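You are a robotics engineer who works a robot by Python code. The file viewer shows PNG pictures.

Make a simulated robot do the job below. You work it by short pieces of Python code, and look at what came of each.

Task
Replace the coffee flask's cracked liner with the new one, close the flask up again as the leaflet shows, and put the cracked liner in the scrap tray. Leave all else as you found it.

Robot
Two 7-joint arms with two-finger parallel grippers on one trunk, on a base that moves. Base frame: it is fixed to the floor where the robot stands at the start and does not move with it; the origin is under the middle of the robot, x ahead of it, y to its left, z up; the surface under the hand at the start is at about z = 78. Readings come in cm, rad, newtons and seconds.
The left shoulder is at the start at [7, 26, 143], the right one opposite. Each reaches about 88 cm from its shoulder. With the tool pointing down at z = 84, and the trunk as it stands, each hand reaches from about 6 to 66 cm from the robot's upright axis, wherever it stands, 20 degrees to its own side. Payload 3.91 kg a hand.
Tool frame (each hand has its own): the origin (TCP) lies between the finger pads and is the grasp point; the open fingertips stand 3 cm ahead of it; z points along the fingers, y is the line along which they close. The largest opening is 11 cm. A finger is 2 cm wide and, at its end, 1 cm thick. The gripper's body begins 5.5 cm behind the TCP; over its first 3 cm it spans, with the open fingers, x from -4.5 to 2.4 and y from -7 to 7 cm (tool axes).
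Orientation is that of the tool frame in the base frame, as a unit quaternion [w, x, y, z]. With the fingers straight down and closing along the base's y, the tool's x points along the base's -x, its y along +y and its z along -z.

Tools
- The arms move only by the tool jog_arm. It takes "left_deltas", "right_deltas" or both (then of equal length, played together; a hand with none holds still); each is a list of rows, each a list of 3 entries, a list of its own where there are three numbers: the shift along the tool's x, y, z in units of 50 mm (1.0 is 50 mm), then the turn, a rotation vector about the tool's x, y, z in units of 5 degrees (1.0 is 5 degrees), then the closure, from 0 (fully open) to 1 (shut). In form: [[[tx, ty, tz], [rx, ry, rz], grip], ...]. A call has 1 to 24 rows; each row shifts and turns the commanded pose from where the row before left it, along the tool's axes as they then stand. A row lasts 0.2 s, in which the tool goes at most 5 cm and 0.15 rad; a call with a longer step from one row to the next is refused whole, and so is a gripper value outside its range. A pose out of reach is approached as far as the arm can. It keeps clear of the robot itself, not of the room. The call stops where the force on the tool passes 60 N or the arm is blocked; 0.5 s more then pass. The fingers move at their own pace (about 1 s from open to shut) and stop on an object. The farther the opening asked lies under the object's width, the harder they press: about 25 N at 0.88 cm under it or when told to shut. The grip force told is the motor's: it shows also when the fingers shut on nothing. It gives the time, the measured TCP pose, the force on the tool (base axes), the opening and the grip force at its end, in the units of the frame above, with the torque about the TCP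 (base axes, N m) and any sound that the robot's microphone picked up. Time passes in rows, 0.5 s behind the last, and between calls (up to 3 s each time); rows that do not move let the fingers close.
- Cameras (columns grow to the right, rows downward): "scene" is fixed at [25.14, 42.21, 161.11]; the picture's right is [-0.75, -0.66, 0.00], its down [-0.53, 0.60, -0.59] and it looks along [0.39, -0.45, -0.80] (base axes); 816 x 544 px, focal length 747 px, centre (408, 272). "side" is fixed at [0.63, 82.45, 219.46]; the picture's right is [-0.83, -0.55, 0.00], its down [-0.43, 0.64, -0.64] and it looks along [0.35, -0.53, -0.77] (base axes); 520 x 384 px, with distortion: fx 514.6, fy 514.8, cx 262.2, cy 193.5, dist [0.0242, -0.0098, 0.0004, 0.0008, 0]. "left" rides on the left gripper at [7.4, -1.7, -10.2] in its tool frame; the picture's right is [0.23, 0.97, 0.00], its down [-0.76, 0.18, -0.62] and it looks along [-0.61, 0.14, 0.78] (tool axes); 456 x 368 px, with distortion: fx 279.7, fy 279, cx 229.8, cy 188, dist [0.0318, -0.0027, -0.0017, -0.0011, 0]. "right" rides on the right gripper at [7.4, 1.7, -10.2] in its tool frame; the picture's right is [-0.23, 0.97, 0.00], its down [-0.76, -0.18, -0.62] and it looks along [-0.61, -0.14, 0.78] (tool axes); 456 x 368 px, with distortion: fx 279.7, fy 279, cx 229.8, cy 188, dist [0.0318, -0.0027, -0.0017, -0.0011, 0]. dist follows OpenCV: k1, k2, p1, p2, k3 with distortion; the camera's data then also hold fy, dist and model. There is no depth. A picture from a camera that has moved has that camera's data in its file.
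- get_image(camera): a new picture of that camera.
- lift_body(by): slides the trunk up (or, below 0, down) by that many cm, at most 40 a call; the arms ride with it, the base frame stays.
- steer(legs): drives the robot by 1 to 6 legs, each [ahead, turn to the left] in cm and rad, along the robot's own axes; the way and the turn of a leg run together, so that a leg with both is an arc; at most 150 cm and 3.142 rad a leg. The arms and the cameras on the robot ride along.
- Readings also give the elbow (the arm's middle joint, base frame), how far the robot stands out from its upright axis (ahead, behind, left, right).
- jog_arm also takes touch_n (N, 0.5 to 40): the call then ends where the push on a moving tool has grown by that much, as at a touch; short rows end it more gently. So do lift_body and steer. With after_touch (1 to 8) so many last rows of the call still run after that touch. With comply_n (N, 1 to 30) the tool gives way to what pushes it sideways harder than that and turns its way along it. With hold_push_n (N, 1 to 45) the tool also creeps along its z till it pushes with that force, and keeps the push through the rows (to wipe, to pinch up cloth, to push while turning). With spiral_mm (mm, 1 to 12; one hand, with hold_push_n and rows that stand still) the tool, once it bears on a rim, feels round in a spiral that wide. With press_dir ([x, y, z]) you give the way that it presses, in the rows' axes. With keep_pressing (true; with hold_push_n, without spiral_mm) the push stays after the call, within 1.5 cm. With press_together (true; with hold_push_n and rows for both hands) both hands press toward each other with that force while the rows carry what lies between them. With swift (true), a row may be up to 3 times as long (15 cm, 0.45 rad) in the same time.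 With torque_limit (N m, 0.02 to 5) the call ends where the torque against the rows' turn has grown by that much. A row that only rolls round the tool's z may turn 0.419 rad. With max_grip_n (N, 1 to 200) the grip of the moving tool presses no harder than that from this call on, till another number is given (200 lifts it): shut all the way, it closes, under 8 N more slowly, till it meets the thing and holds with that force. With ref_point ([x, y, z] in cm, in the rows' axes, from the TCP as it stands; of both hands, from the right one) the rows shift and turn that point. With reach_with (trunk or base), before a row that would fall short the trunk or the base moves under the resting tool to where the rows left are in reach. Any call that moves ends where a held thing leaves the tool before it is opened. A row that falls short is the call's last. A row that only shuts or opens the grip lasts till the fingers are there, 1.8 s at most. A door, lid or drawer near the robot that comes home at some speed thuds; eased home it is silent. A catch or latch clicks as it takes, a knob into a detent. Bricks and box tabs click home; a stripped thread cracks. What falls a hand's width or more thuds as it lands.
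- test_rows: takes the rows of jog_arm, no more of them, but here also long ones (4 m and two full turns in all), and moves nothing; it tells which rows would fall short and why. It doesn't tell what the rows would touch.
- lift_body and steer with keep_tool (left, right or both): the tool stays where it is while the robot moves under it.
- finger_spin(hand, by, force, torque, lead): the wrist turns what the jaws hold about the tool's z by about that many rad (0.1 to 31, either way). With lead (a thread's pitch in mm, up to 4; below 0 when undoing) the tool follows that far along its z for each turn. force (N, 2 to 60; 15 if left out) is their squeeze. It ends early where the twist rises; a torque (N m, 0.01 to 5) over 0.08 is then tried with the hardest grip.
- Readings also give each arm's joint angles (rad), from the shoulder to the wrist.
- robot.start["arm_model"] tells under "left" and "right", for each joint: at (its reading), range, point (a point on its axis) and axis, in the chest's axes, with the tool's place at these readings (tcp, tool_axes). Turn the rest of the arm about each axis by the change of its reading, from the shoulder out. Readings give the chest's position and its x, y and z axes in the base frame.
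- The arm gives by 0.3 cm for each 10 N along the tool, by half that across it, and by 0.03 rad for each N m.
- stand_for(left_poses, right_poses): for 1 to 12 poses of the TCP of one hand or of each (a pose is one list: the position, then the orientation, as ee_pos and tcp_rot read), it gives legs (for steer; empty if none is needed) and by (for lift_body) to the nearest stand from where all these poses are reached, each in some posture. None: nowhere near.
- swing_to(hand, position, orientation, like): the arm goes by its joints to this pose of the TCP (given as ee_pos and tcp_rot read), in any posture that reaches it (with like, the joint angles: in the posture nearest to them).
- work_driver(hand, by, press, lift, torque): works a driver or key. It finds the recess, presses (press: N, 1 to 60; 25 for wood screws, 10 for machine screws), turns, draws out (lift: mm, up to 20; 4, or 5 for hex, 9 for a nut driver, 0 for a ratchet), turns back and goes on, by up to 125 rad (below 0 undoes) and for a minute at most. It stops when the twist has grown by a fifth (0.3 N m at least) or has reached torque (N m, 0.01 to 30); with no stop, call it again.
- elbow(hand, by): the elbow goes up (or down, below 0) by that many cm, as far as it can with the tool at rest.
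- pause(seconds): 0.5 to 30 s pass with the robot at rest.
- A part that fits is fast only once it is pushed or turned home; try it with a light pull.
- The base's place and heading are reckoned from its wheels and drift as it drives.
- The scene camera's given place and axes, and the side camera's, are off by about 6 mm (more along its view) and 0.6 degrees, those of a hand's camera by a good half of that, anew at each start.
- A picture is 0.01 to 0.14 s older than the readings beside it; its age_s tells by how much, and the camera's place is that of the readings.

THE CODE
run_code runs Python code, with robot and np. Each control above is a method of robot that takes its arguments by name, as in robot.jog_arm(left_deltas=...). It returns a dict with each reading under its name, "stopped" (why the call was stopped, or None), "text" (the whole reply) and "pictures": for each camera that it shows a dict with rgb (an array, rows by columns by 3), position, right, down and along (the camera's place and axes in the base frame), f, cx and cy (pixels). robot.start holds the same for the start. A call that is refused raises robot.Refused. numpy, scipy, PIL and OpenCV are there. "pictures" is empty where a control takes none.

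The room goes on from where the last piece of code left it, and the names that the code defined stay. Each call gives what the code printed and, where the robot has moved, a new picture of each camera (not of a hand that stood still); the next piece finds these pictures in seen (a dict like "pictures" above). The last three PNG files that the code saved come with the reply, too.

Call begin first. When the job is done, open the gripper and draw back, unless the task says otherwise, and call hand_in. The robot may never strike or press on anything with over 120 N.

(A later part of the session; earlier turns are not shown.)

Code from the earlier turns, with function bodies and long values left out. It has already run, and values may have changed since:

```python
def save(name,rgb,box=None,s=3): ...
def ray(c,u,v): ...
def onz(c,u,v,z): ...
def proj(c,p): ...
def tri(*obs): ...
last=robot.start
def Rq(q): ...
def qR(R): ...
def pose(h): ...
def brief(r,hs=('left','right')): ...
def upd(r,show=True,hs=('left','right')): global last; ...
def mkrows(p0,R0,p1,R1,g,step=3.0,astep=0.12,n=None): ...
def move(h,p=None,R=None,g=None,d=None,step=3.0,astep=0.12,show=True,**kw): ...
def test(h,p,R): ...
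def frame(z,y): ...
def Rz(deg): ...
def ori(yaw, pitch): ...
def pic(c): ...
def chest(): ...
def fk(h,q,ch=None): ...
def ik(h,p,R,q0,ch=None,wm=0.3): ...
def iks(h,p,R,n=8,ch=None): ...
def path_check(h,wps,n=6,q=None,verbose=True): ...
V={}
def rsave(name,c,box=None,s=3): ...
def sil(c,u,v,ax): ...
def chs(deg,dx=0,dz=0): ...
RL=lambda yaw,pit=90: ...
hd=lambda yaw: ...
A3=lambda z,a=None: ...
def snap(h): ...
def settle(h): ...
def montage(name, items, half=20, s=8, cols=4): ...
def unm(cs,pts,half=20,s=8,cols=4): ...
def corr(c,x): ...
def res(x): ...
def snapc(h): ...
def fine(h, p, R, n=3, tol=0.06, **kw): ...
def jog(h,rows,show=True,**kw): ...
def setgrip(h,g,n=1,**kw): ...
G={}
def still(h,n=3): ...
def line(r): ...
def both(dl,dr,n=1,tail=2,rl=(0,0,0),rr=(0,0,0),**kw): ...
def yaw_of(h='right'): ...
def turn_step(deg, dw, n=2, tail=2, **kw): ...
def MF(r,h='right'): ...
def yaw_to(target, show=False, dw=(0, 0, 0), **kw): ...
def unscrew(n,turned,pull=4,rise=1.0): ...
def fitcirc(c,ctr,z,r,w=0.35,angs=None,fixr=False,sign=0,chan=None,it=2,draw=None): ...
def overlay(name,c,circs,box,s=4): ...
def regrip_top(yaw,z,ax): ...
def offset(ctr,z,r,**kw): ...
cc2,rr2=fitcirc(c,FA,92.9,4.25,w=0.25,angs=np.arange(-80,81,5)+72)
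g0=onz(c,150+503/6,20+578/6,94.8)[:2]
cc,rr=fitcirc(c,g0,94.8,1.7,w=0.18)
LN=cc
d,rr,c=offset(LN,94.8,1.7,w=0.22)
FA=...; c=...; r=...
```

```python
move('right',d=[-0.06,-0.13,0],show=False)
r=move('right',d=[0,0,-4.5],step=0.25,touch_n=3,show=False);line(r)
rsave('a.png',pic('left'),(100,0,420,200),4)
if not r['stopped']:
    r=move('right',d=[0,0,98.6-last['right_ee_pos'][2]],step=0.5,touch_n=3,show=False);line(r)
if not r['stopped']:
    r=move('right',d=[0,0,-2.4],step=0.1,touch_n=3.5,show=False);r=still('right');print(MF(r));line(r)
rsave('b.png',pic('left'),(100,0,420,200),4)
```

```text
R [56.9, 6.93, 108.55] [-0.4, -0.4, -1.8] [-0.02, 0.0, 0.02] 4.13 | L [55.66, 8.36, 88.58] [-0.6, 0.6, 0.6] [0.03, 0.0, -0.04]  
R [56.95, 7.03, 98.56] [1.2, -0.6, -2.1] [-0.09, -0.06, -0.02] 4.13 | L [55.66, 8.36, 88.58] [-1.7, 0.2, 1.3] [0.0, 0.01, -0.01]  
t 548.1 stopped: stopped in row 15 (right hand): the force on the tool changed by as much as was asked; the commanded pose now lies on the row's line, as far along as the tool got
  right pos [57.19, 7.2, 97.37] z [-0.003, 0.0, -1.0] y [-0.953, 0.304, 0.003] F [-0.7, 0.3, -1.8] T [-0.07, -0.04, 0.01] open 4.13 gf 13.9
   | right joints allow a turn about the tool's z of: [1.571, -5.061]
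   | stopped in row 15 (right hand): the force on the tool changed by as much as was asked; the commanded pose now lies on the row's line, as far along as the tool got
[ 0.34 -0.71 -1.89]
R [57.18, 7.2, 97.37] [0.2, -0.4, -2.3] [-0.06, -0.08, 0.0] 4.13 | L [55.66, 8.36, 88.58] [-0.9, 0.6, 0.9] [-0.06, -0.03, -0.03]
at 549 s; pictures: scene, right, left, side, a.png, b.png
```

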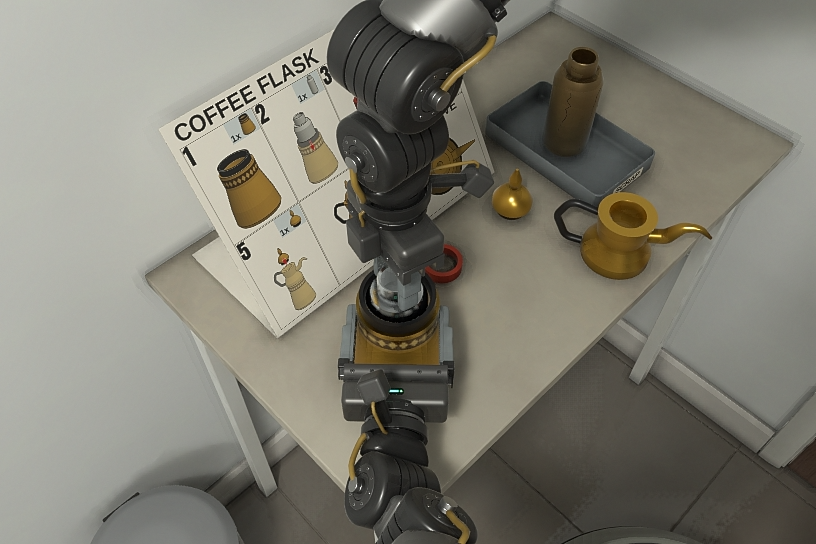

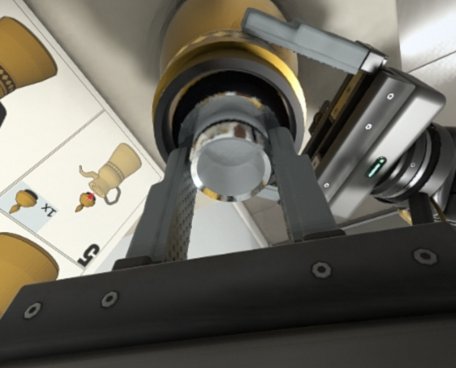

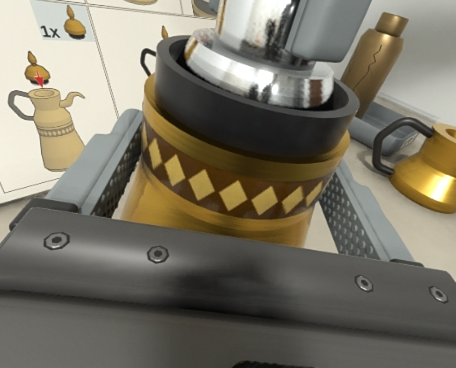

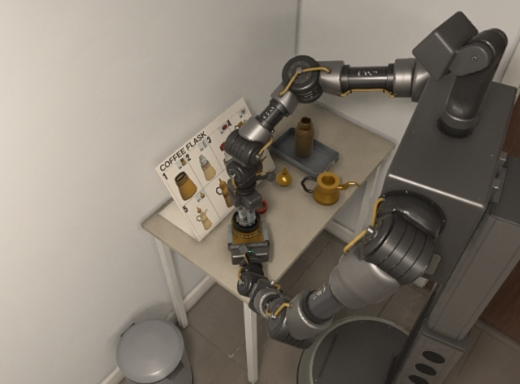

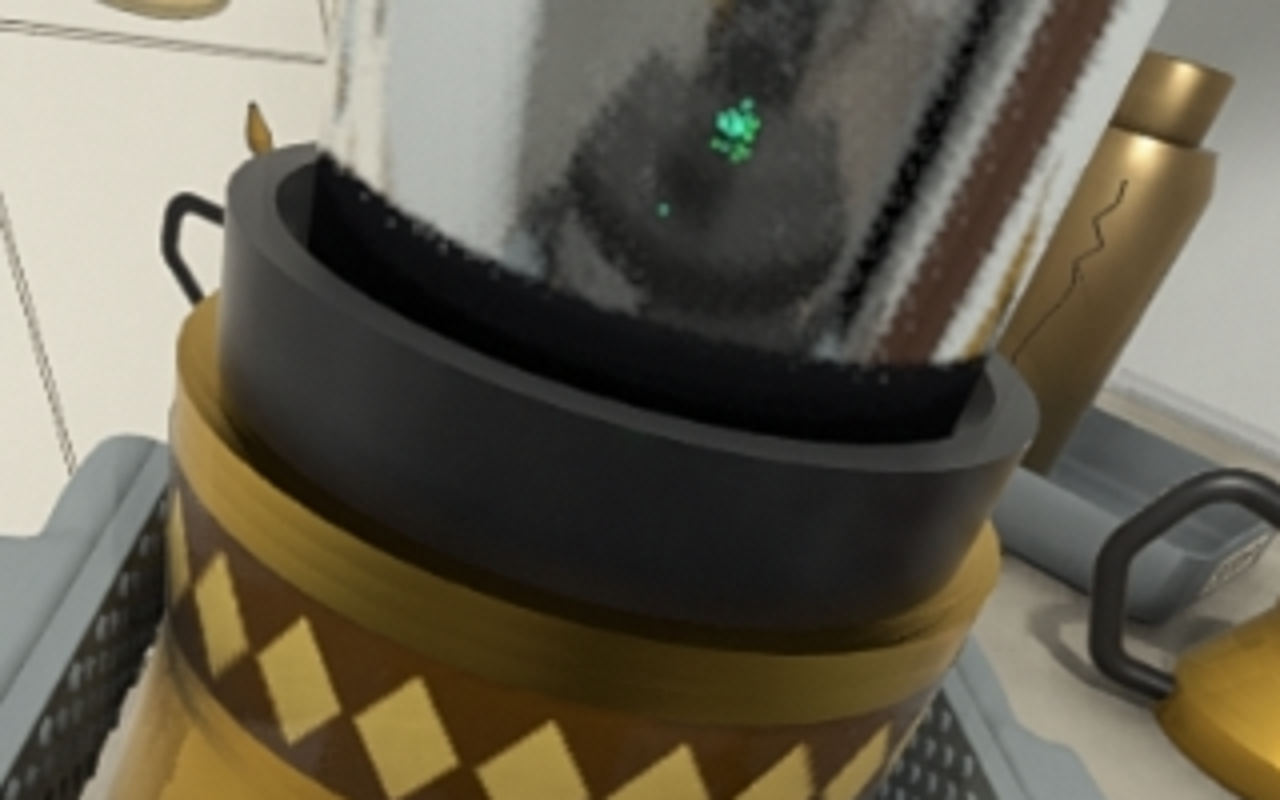

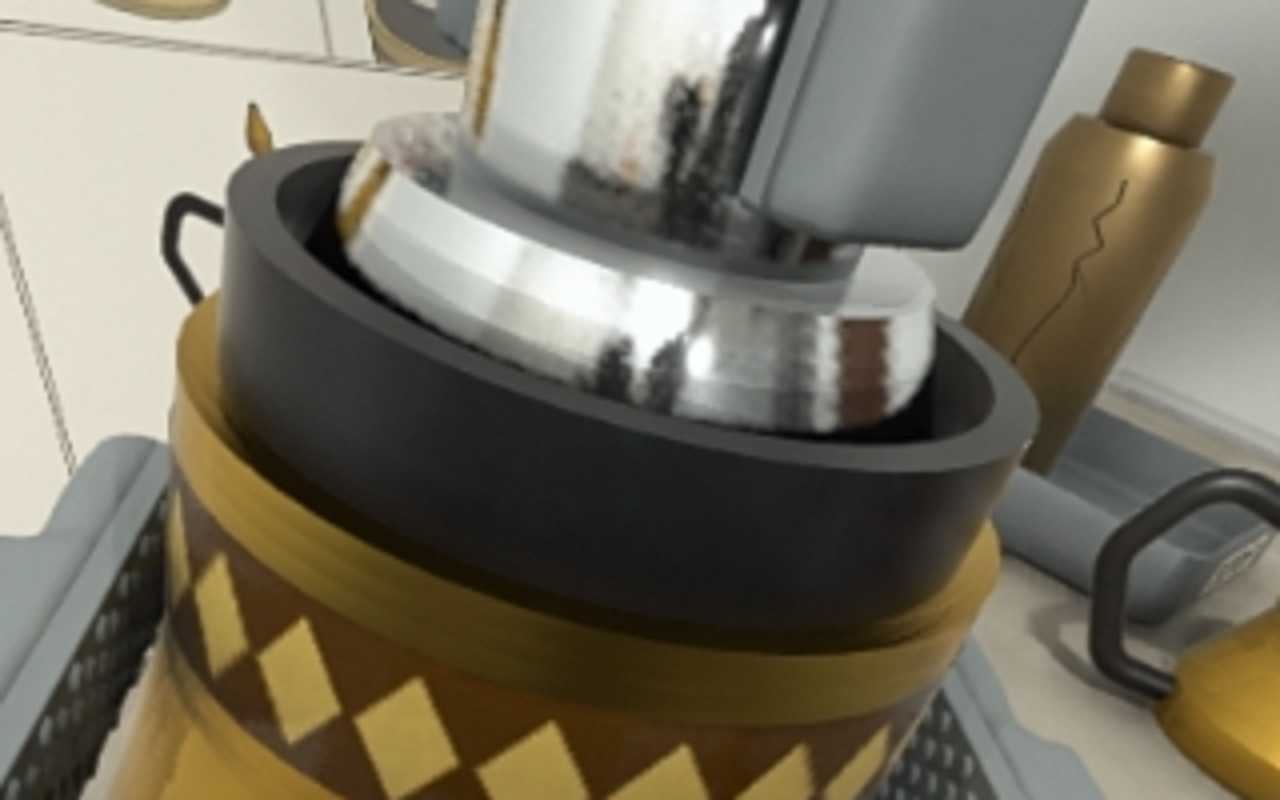

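```python
for i in range(4):
    r=turn_step(0,[0,0,-0.08],n=1,tail=3);print(MF(r),end=' ');line(r)
    if MF(r)[2]>2: break
r=turn_step(0,[0,0,0.06],n=1,tail=2)
r=setgrip('right',0.59,2,show=False);r=setgrip('right',0.38,2,show=False)
r=move('right',d=[0,0,6.5],step=1,show=False);still('right')
cl=V['l_new']=pic('left')
im=np.vstack([V['l_old']['rgb'][0:140,120:400],cl['rgb'][0:140,120:400]]);save('a.png',im,None,4)
c=V['new_in']=snapc('right')
cc,rr=fitcirc(c,FA,92.9,3.87,w=0.2,angs=np.arange(-80,81,5)+72);cm,rm=fitcirc(c,FA,95.9,1.72,w=0.25)
overlay('b.png',c,[(cc,92.9,rr),(cm,95.9,rm),(cm,95.9,2.07)],(130,0,330,180),5)
```

```text
[-0.19 -0.28 -0.33] R [57.19, 7.19, 97.36] [-0.6, 0.1, 0.4] [-0.13, -0.05, 0.04] 4.13 | L [55.66, 8.36, 88.58] [0.4, 0.4, 0.3] [-0.02, -0.01, 0.05]  
[ 0.13 -1.09  3.07] R [57.15, 7.22, 97.35] [-0.7, -1.6, 1.8] [-0.09, -0.09, -0.02] 4.13 | L [55.66, 8.36, 88.58] [0.8, -0.2, 0.1] [-0.01, -0.01, 0.02]  
circle [57.1  7. ] r 3.85 n 30 med 0.005
circle [56.98  7.05] r 1.81 n 48 med 0.042
at 556 s; pictures: scene, right, side, a.png, b.png
```

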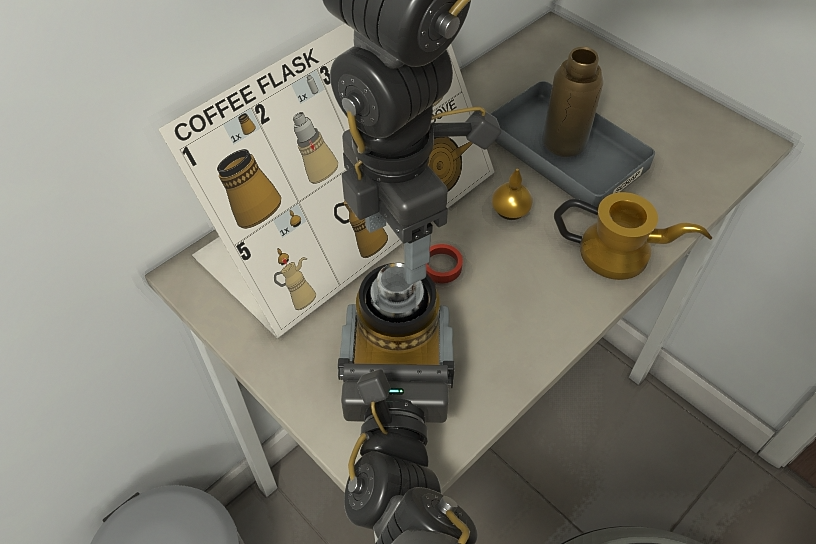

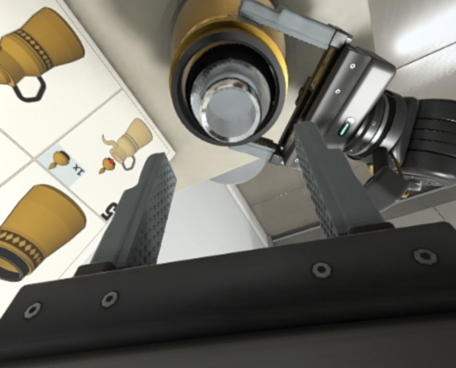

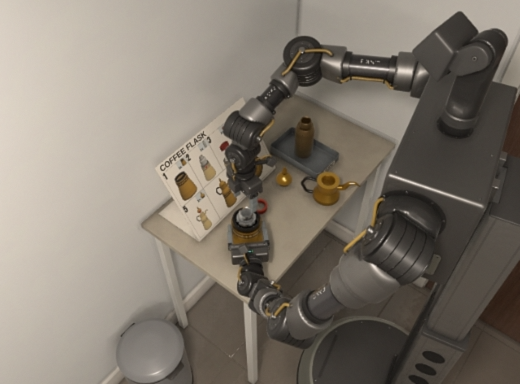

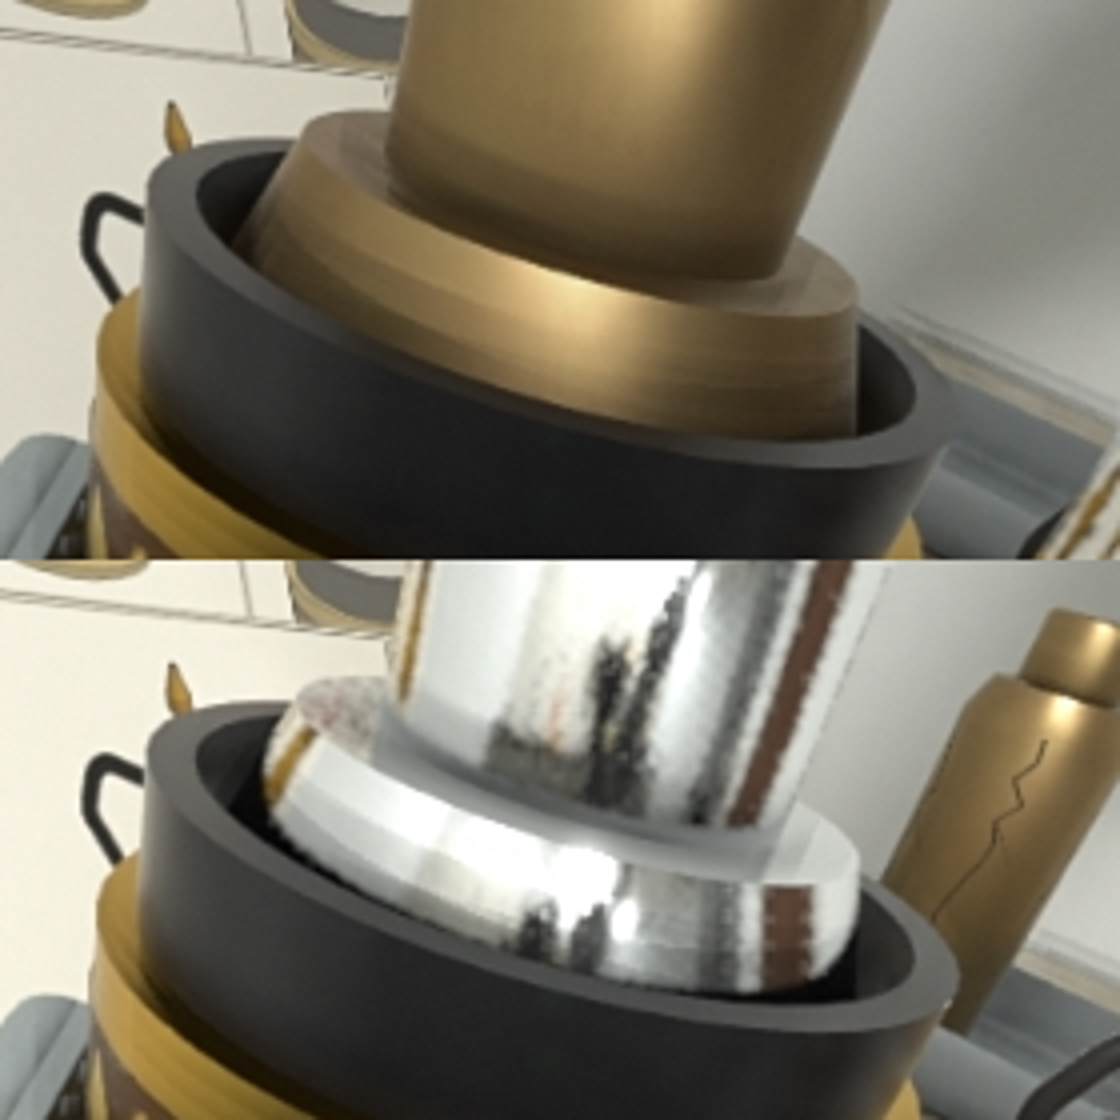

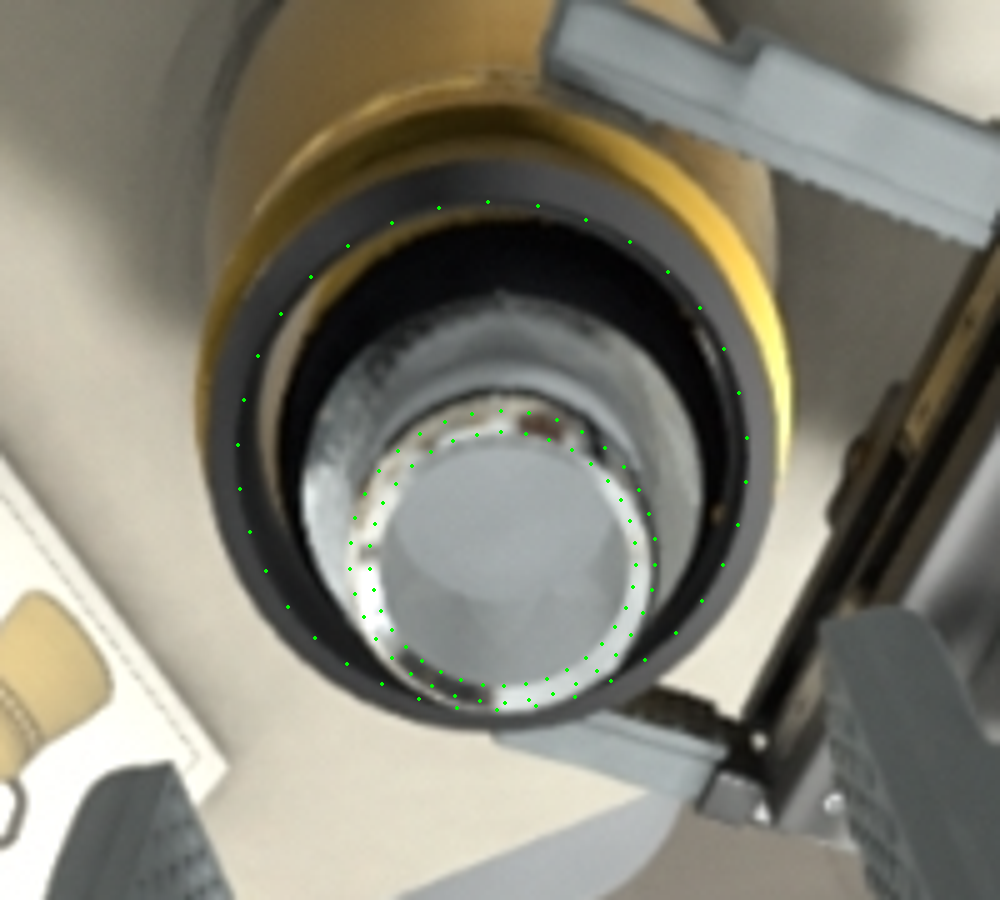

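```python
RP=np.array([62.5,-8.0])
r=move('right',np.r_[RP,103],ori(72,0),show=False)
r=move('right',np.r_[RP,85],ori(72,0),step=1.5,touch_n=3,show=False)
def ring_off(z):
    c=snapc('right');y=yaw_of()
    cc,rr=fitcirc(c,RP,z,2.8,w=0.45,chan=[1,-1,0],sign=-1,angs=np.arange(-100,101,5)+y);return np.r_[cc-pose('right')[0][:2],0],c
d,c=ring_off(79.5);print(d)
r=move('right',d=0.8*d+[0,0,81.3-last['right_ee_pos'][2]],step=0.5,touch_n=3,show=False);line(r)
d,c=ring_off(79.5);print(d)
if np.linalg.norm(d)>0.12: move('right',d=0.7*d,show=False);d,c=ring_off(79.5);print(d)
r=setgrip('right',0.46,show=False);r=setgrip('right',1.0,4,show=False,max_grip_n=15);line(r);G['ring2']=pose('right')
r=move('right',d=[0,0,4],step=0.8,show=False);c=V['ring_in_hand2']=snapc('right')
save('a.png',np.hstack([V['ring_in_hand']['rgb'][70:230,150:310],c['rgb'][70:230,150:310]]),None,4)
```

```text
circle [62.54 -8.02] r 2.82 n 41 med 0.002
[-0.19 -0.13  0.  ]
R [62.27, -7.94, 80.93] [0.3, 0.1, -0.3] [0.0, -0.02, 0.0] 6.81 | L [55.66, 8.36, 88.59] [0.0, 0.6, 0.2] [0.02, -0.01, -0.02]  
circle [62.59 -8.12] r 2.82 n 41 med 0.000
[ 0.32 -0.18  0.  ]
circle [62.59 -8.05] r 2.85 n 41 med 0.000
[0.01 0.15 0.  ]
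R [62.57, -8.17, 81.0] [-0.1, -0.3, -0.1] [0.02, -0.02, 0.01] 5.44 | L [55.66, 8.36, 88.59] [-0.8, 0.6, 0.1] [-0.04, -0.03, 0.03]
at 572 s; pictures: scene, right, left, side, a.png
```

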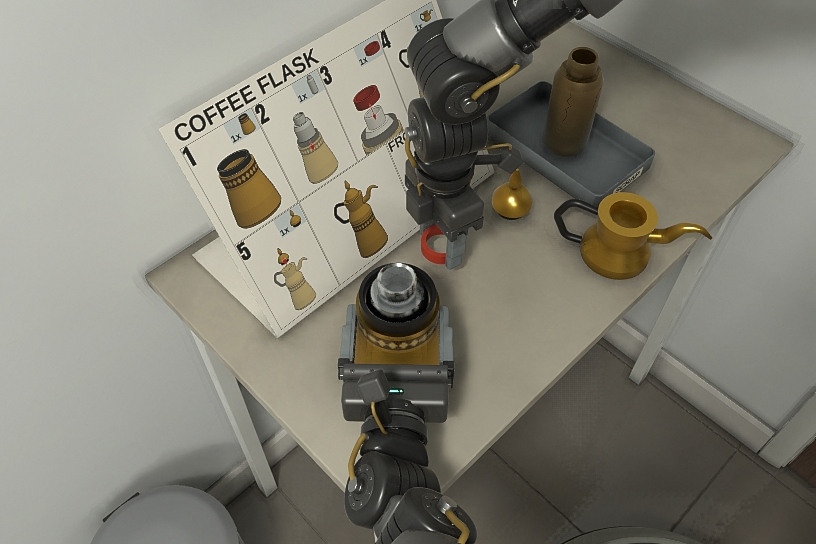

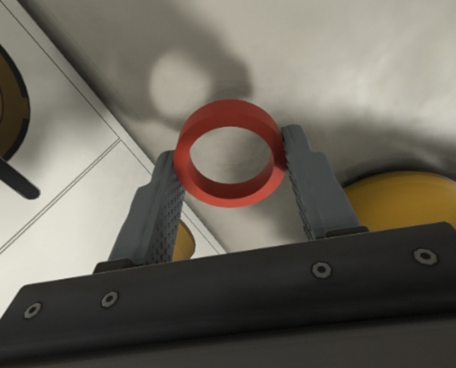

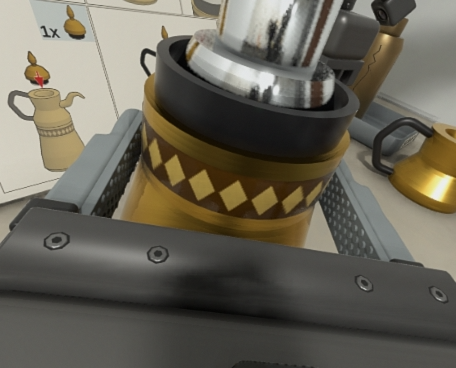

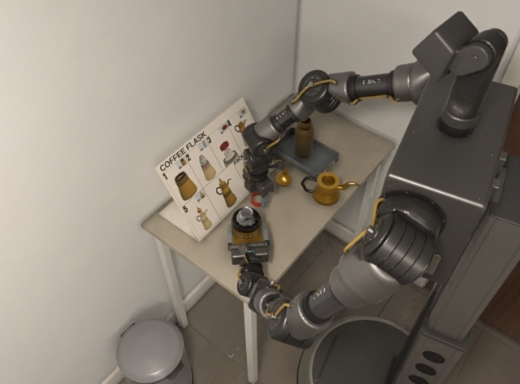

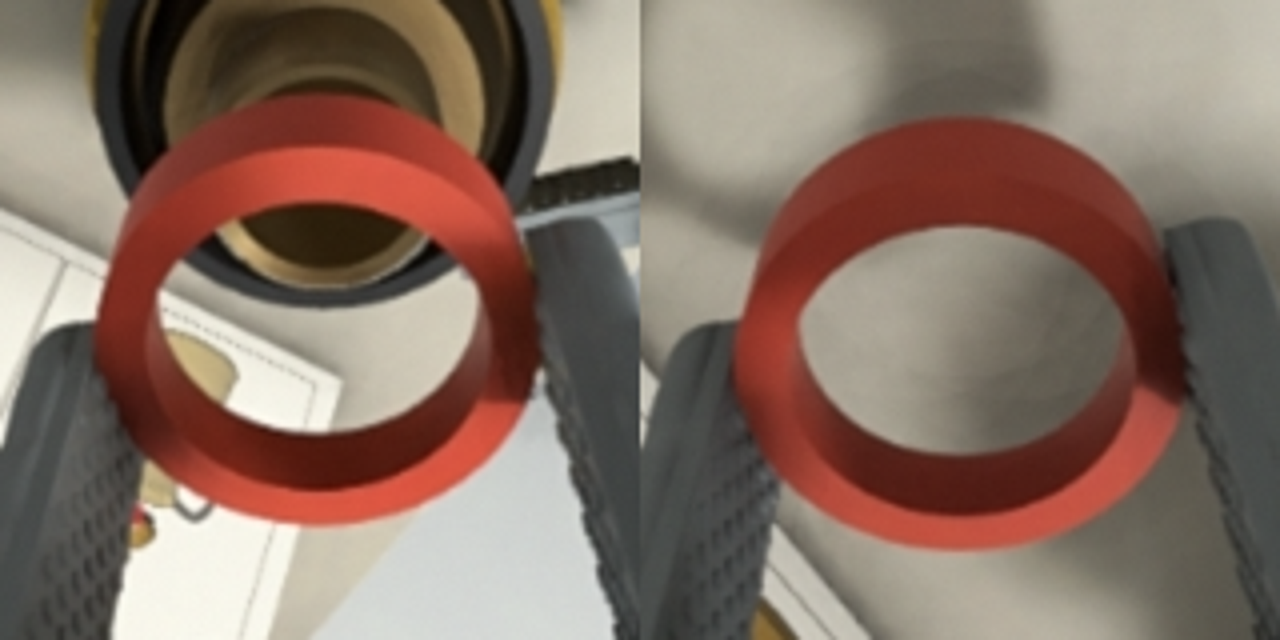

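```python
p,R=pose('right');y=yaw_of()
cc,rr=fitcirc(c,p[:2],p[2]-1.5,2.8,w=0.4,chan=[1,-1,0],sign=-1,angs=np.arange(-70,71,5)+y)
ci,ri=fitcirc(c,cc,p[2]-1.5,2.25,w=0.3,chan=[1,-1,0],sign=1,angs=np.arange(110,251,5)+y)
cb,rb=fitcirc(c,cc,p[2]-3.05,2.25,w=0.3,chan=[1,-1,0],sign=1,angs=np.arange(-60,61,5)+y)
e_ring=R.inv().apply(np.r_[(cc+ci)/2-p[:2],0]);print(e_ring)
r=move('right',d=[0,0,18],step=2,show=False)
LM=np.array([56.96,7.1])
tgt=np.r_[LM,99.7]-ori(72,0).apply(e_ring)
r=move('right',tgt+[0,0,3],ori(72,0),step=2,show=False)
r=move('right',tgt,ori(72,0),step=0.5,touch_n=3,show=False);line(r)
c=snapc('right');p,R=pose('right');rc=(p+R.apply(e_ring))[:2]
overlay('a.png',c,[(rc,95.9,1.72),(rc,95.9,2.07),(rc,92.9,3.87)],(140,40,320,220),6)
rsave('b.png',pic('scene'),(350,220,450,350),8)
```

```text
circle [62.86 -8.32] r 2.85 n 29 med 0.003
circle [62.86 -8.34] r 2.17 n 28 med 0.006
circle [62.92 -8.31] r 2.27 n 25 med 0.008
[ 0.16 -0.05  0.  ]
R [56.98, 7.16, 99.67] [0.6, 0.2, 0.4] [0.02, 0.0, 0.0] 5.44 | L [55.66, 8.36, 88.59] [-0.5, -0.3, 2.0] [-0.03, -0.02, -0.06]
at 579 s; pictures: scene, right, left, side, a.png, b.png
```

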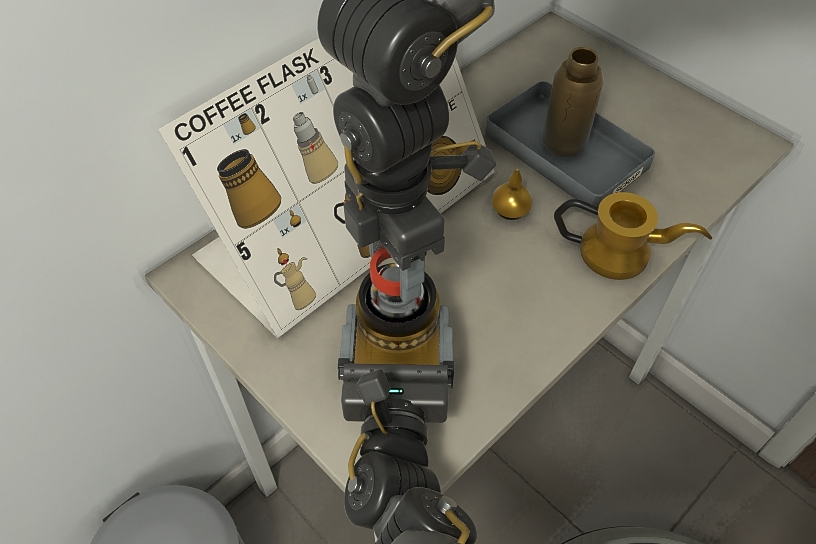

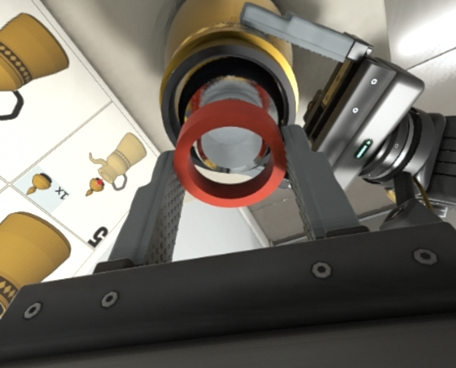

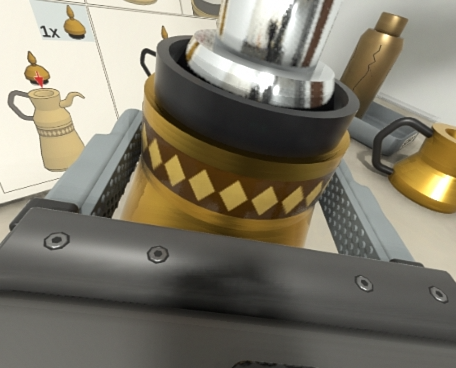

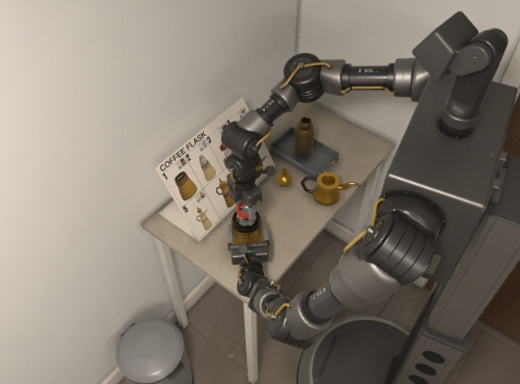

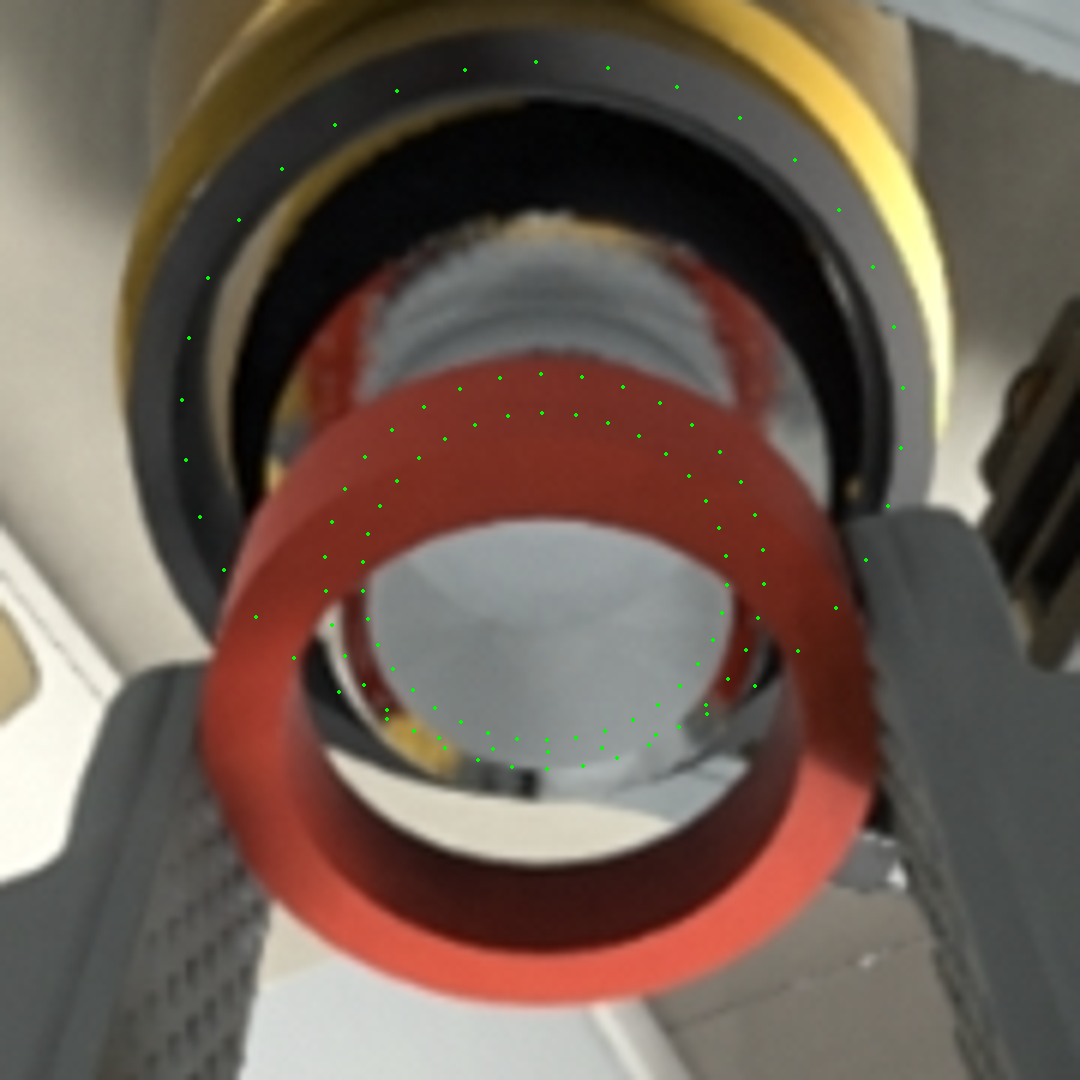

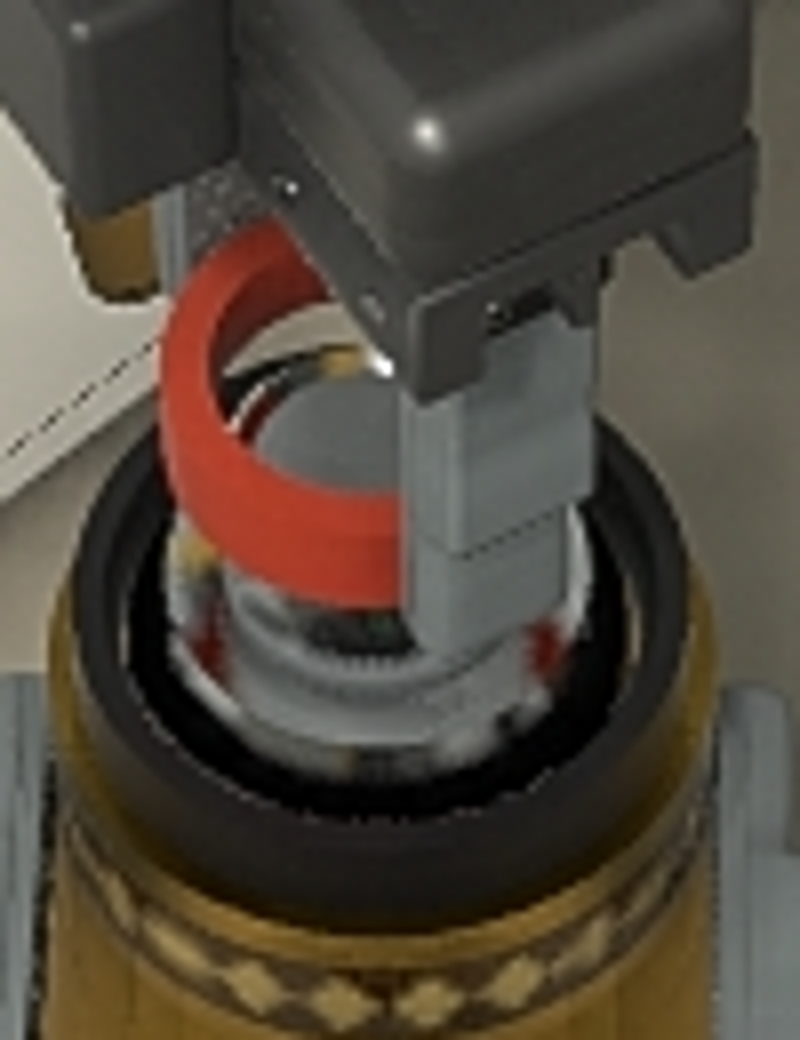

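```python
r=move('right',d=[0.02,0.06,-1.4],step=0.1,touch_n=2.5,show=False);r=still('right');print(MF(r));line(r)
rsave('a.png',snapc('right'),(140,40,320,220),5)
rsave('b.png',pic('left'),(100,0,420,200),4)
```

```text
[ 0.02 -0.04  0.09]
R [57.05, 7.11, 98.39] [0.3, -0.3, -0.9] [-0.01, 0.01, 0.02] 5.44 | L [55.66, 8.36, 88.59] [-1.1, 0.7, 1.2] [0.01, -0.04, -0.1]
at 583 s; pictures: scene, right, left, side, a.png, b.png
```

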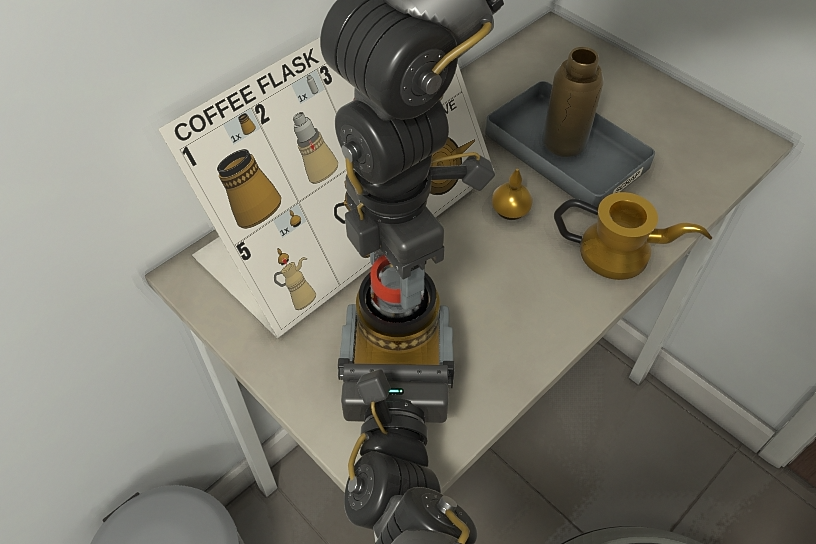

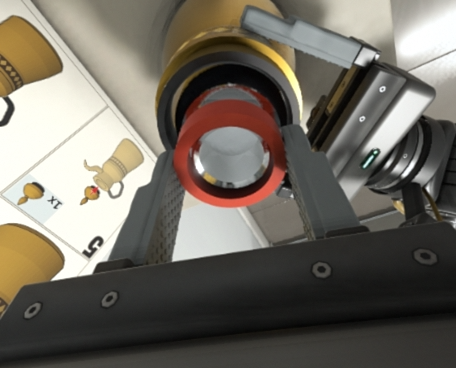

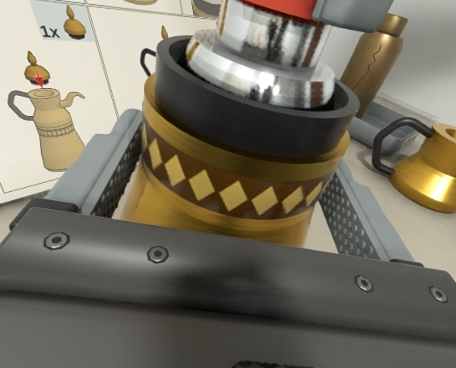

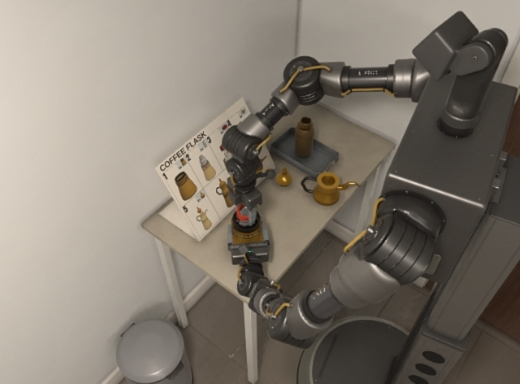

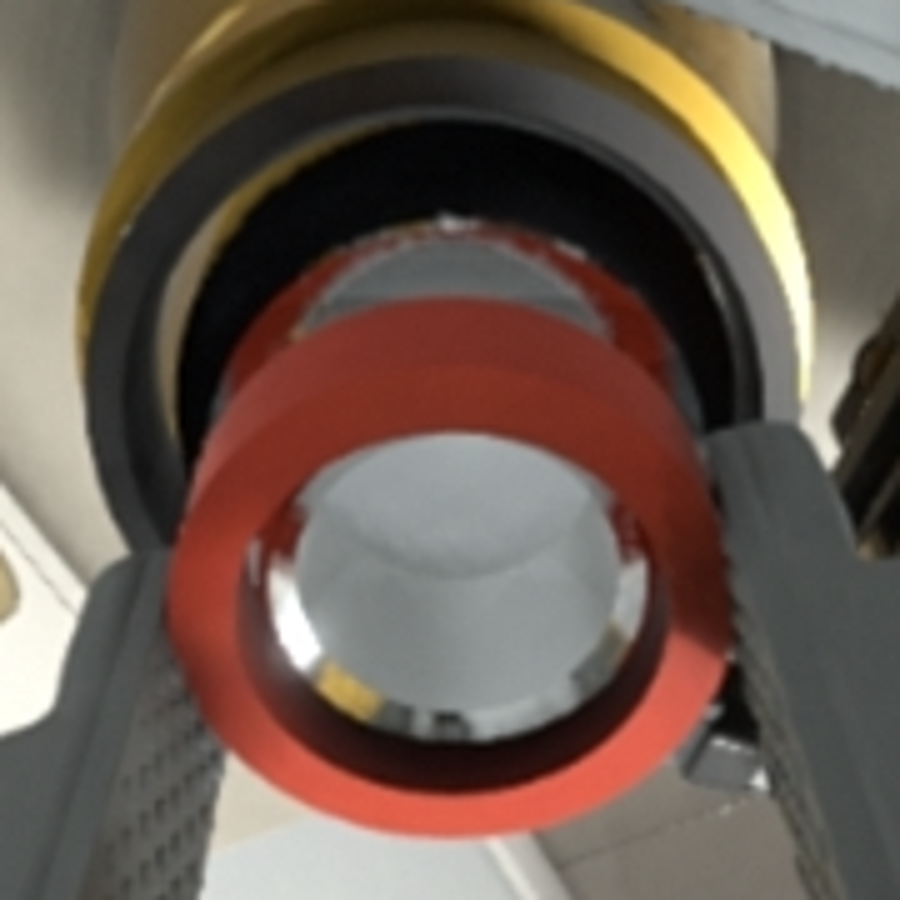

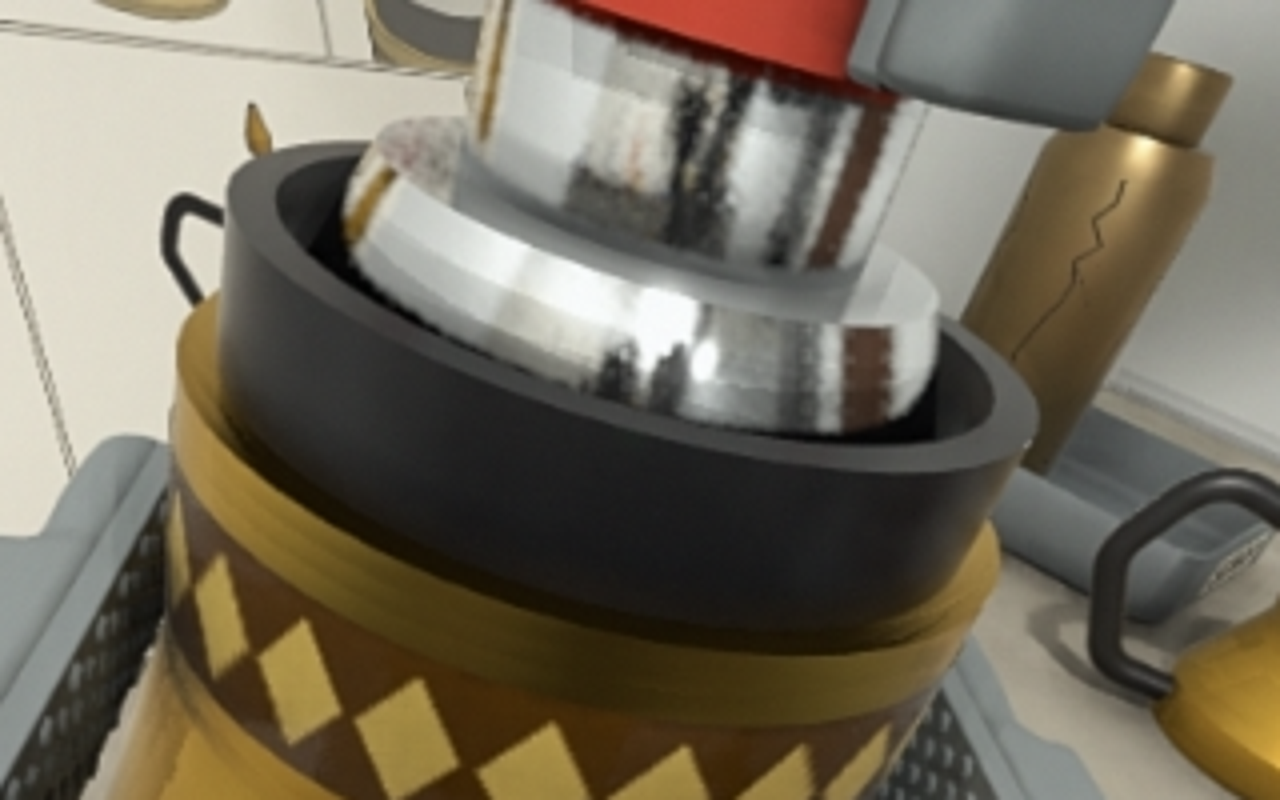

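```python
r=move('right',d=[0.12,-0.06,-0.8],step=0.1,touch_n=2.5,show=False);line(r)
r=move('right',d=[0,0,-1.3],step=0.08,touch_n=3,show=False);r=still('right');print(MF(r));line(r)
for i in range(3):
    if MF(r)[2]>1.5: break
    r=turn_step(0,[0,0,-0.07],n=1,tail=3);print(MF(r),end=' ');line(r)
r=setgrip('right',0.46,2,show=False);r=setgrip('right',0.36,2,show=False)
r=move('right',d=[0,0,7],step=1,show=False);still('right')
cl=V['l_newring']=pic('left')
im=np.vstack([V['l_ring']['rgb'][0:140,120:400],cl['rgb'][0:140,120:400]]);save('a.png',im,None,4)
c=V['ring_on']=snapc('right')
cc,rr=fitcirc(c,FA,92.9,3.87,w=0.2,angs=np.arange(-80,81,5)+72);cr,rr2=fitcirc(c,FA,95.3,2.82,w=0.35,chan=[1,-1,0],sign=-1,angs=np.arange(-95,96,5)+72)
overlay('b.png',c,[(cc,92.9,rr),(cr,95.3,rr2)],(130,0,330,180),5)
```

```text
R [57.06, 7.01, 97.52] [0.4, 0.6, 0.7] [-0.01, 0.01, 0.01] 5.44 | L [55.66, 8.36, 88.59] [0.3, -1.3, 0.7] [0.03, 0.0, 0.02]  
t 588.4 stopped: stopped in row 12 (right hand): the force on the tool changed by as much as was asked; the commanded pose now lies on the row's line, as far along as the tool got
  right pos [57.18, 7.0, 96.68] z [-0.006, 0.001, -1.0] y [-0.951, 0.309, 0.006] F [-0.5, 0.7, 1.0] T [0.03, 0.02, -0.02] open 5.44 gf 13.9
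   | right joints allow a turn about the tool's z of: [1.571, -5.061]
   | stopped in row 12 (right hand): the force on the tool changed by as much as was asked; the commanded pose now lies on the row's line, as far along as the tool got
[-0.26  0.16  0.34]
R [57.18, 7.01, 96.68] [0.3, 0.2, 1.2] [0.01, 0.06, 0.03] 5.44 | L [55.66, 8.36, 88.59] [-1.0, -0.2, 0.6] [-0.01, -0.04, -0.04]  
[-0.45  0.59  0.15] R [57.18, 7.01, 96.67] [-0.2, 0.4, 0.1] [0.05, 0.01, 0.0] 5.44 | L [55.66, 8.36, 88.59] [-0.5, 0.2, 1.5] [0.02, 0.02, -0.02]  
[-0.19  0.1  -0.25] R [57.18, 7.01, 96.68] [0.7, 0.0, -0.1] [0.0, 0.04, 0.01] 5.44 | L [55.66, 8.36, 88.59] [0.5, -0.2, 0.3] [-0.03, -0.06, -0.01]  
[-1.38  0.65  2.97] R [57.21, 7.02, 96.69] [-1.0, 0.8, 3.2] [0.08, 0.13, -0.01] 5.44 | L [55.66, 8.36, 88.59] [0.4, -0.9, 0.1] [-0.01, -0.02, -0.05]  
circle [57.21  6.94] r 3.84 n 22 med 0.007
circle [57.08  7.  ] r 2.84 n 39 med 0.007
at 596 s; pictures: scene, right, left, side, a.png, b.png
```

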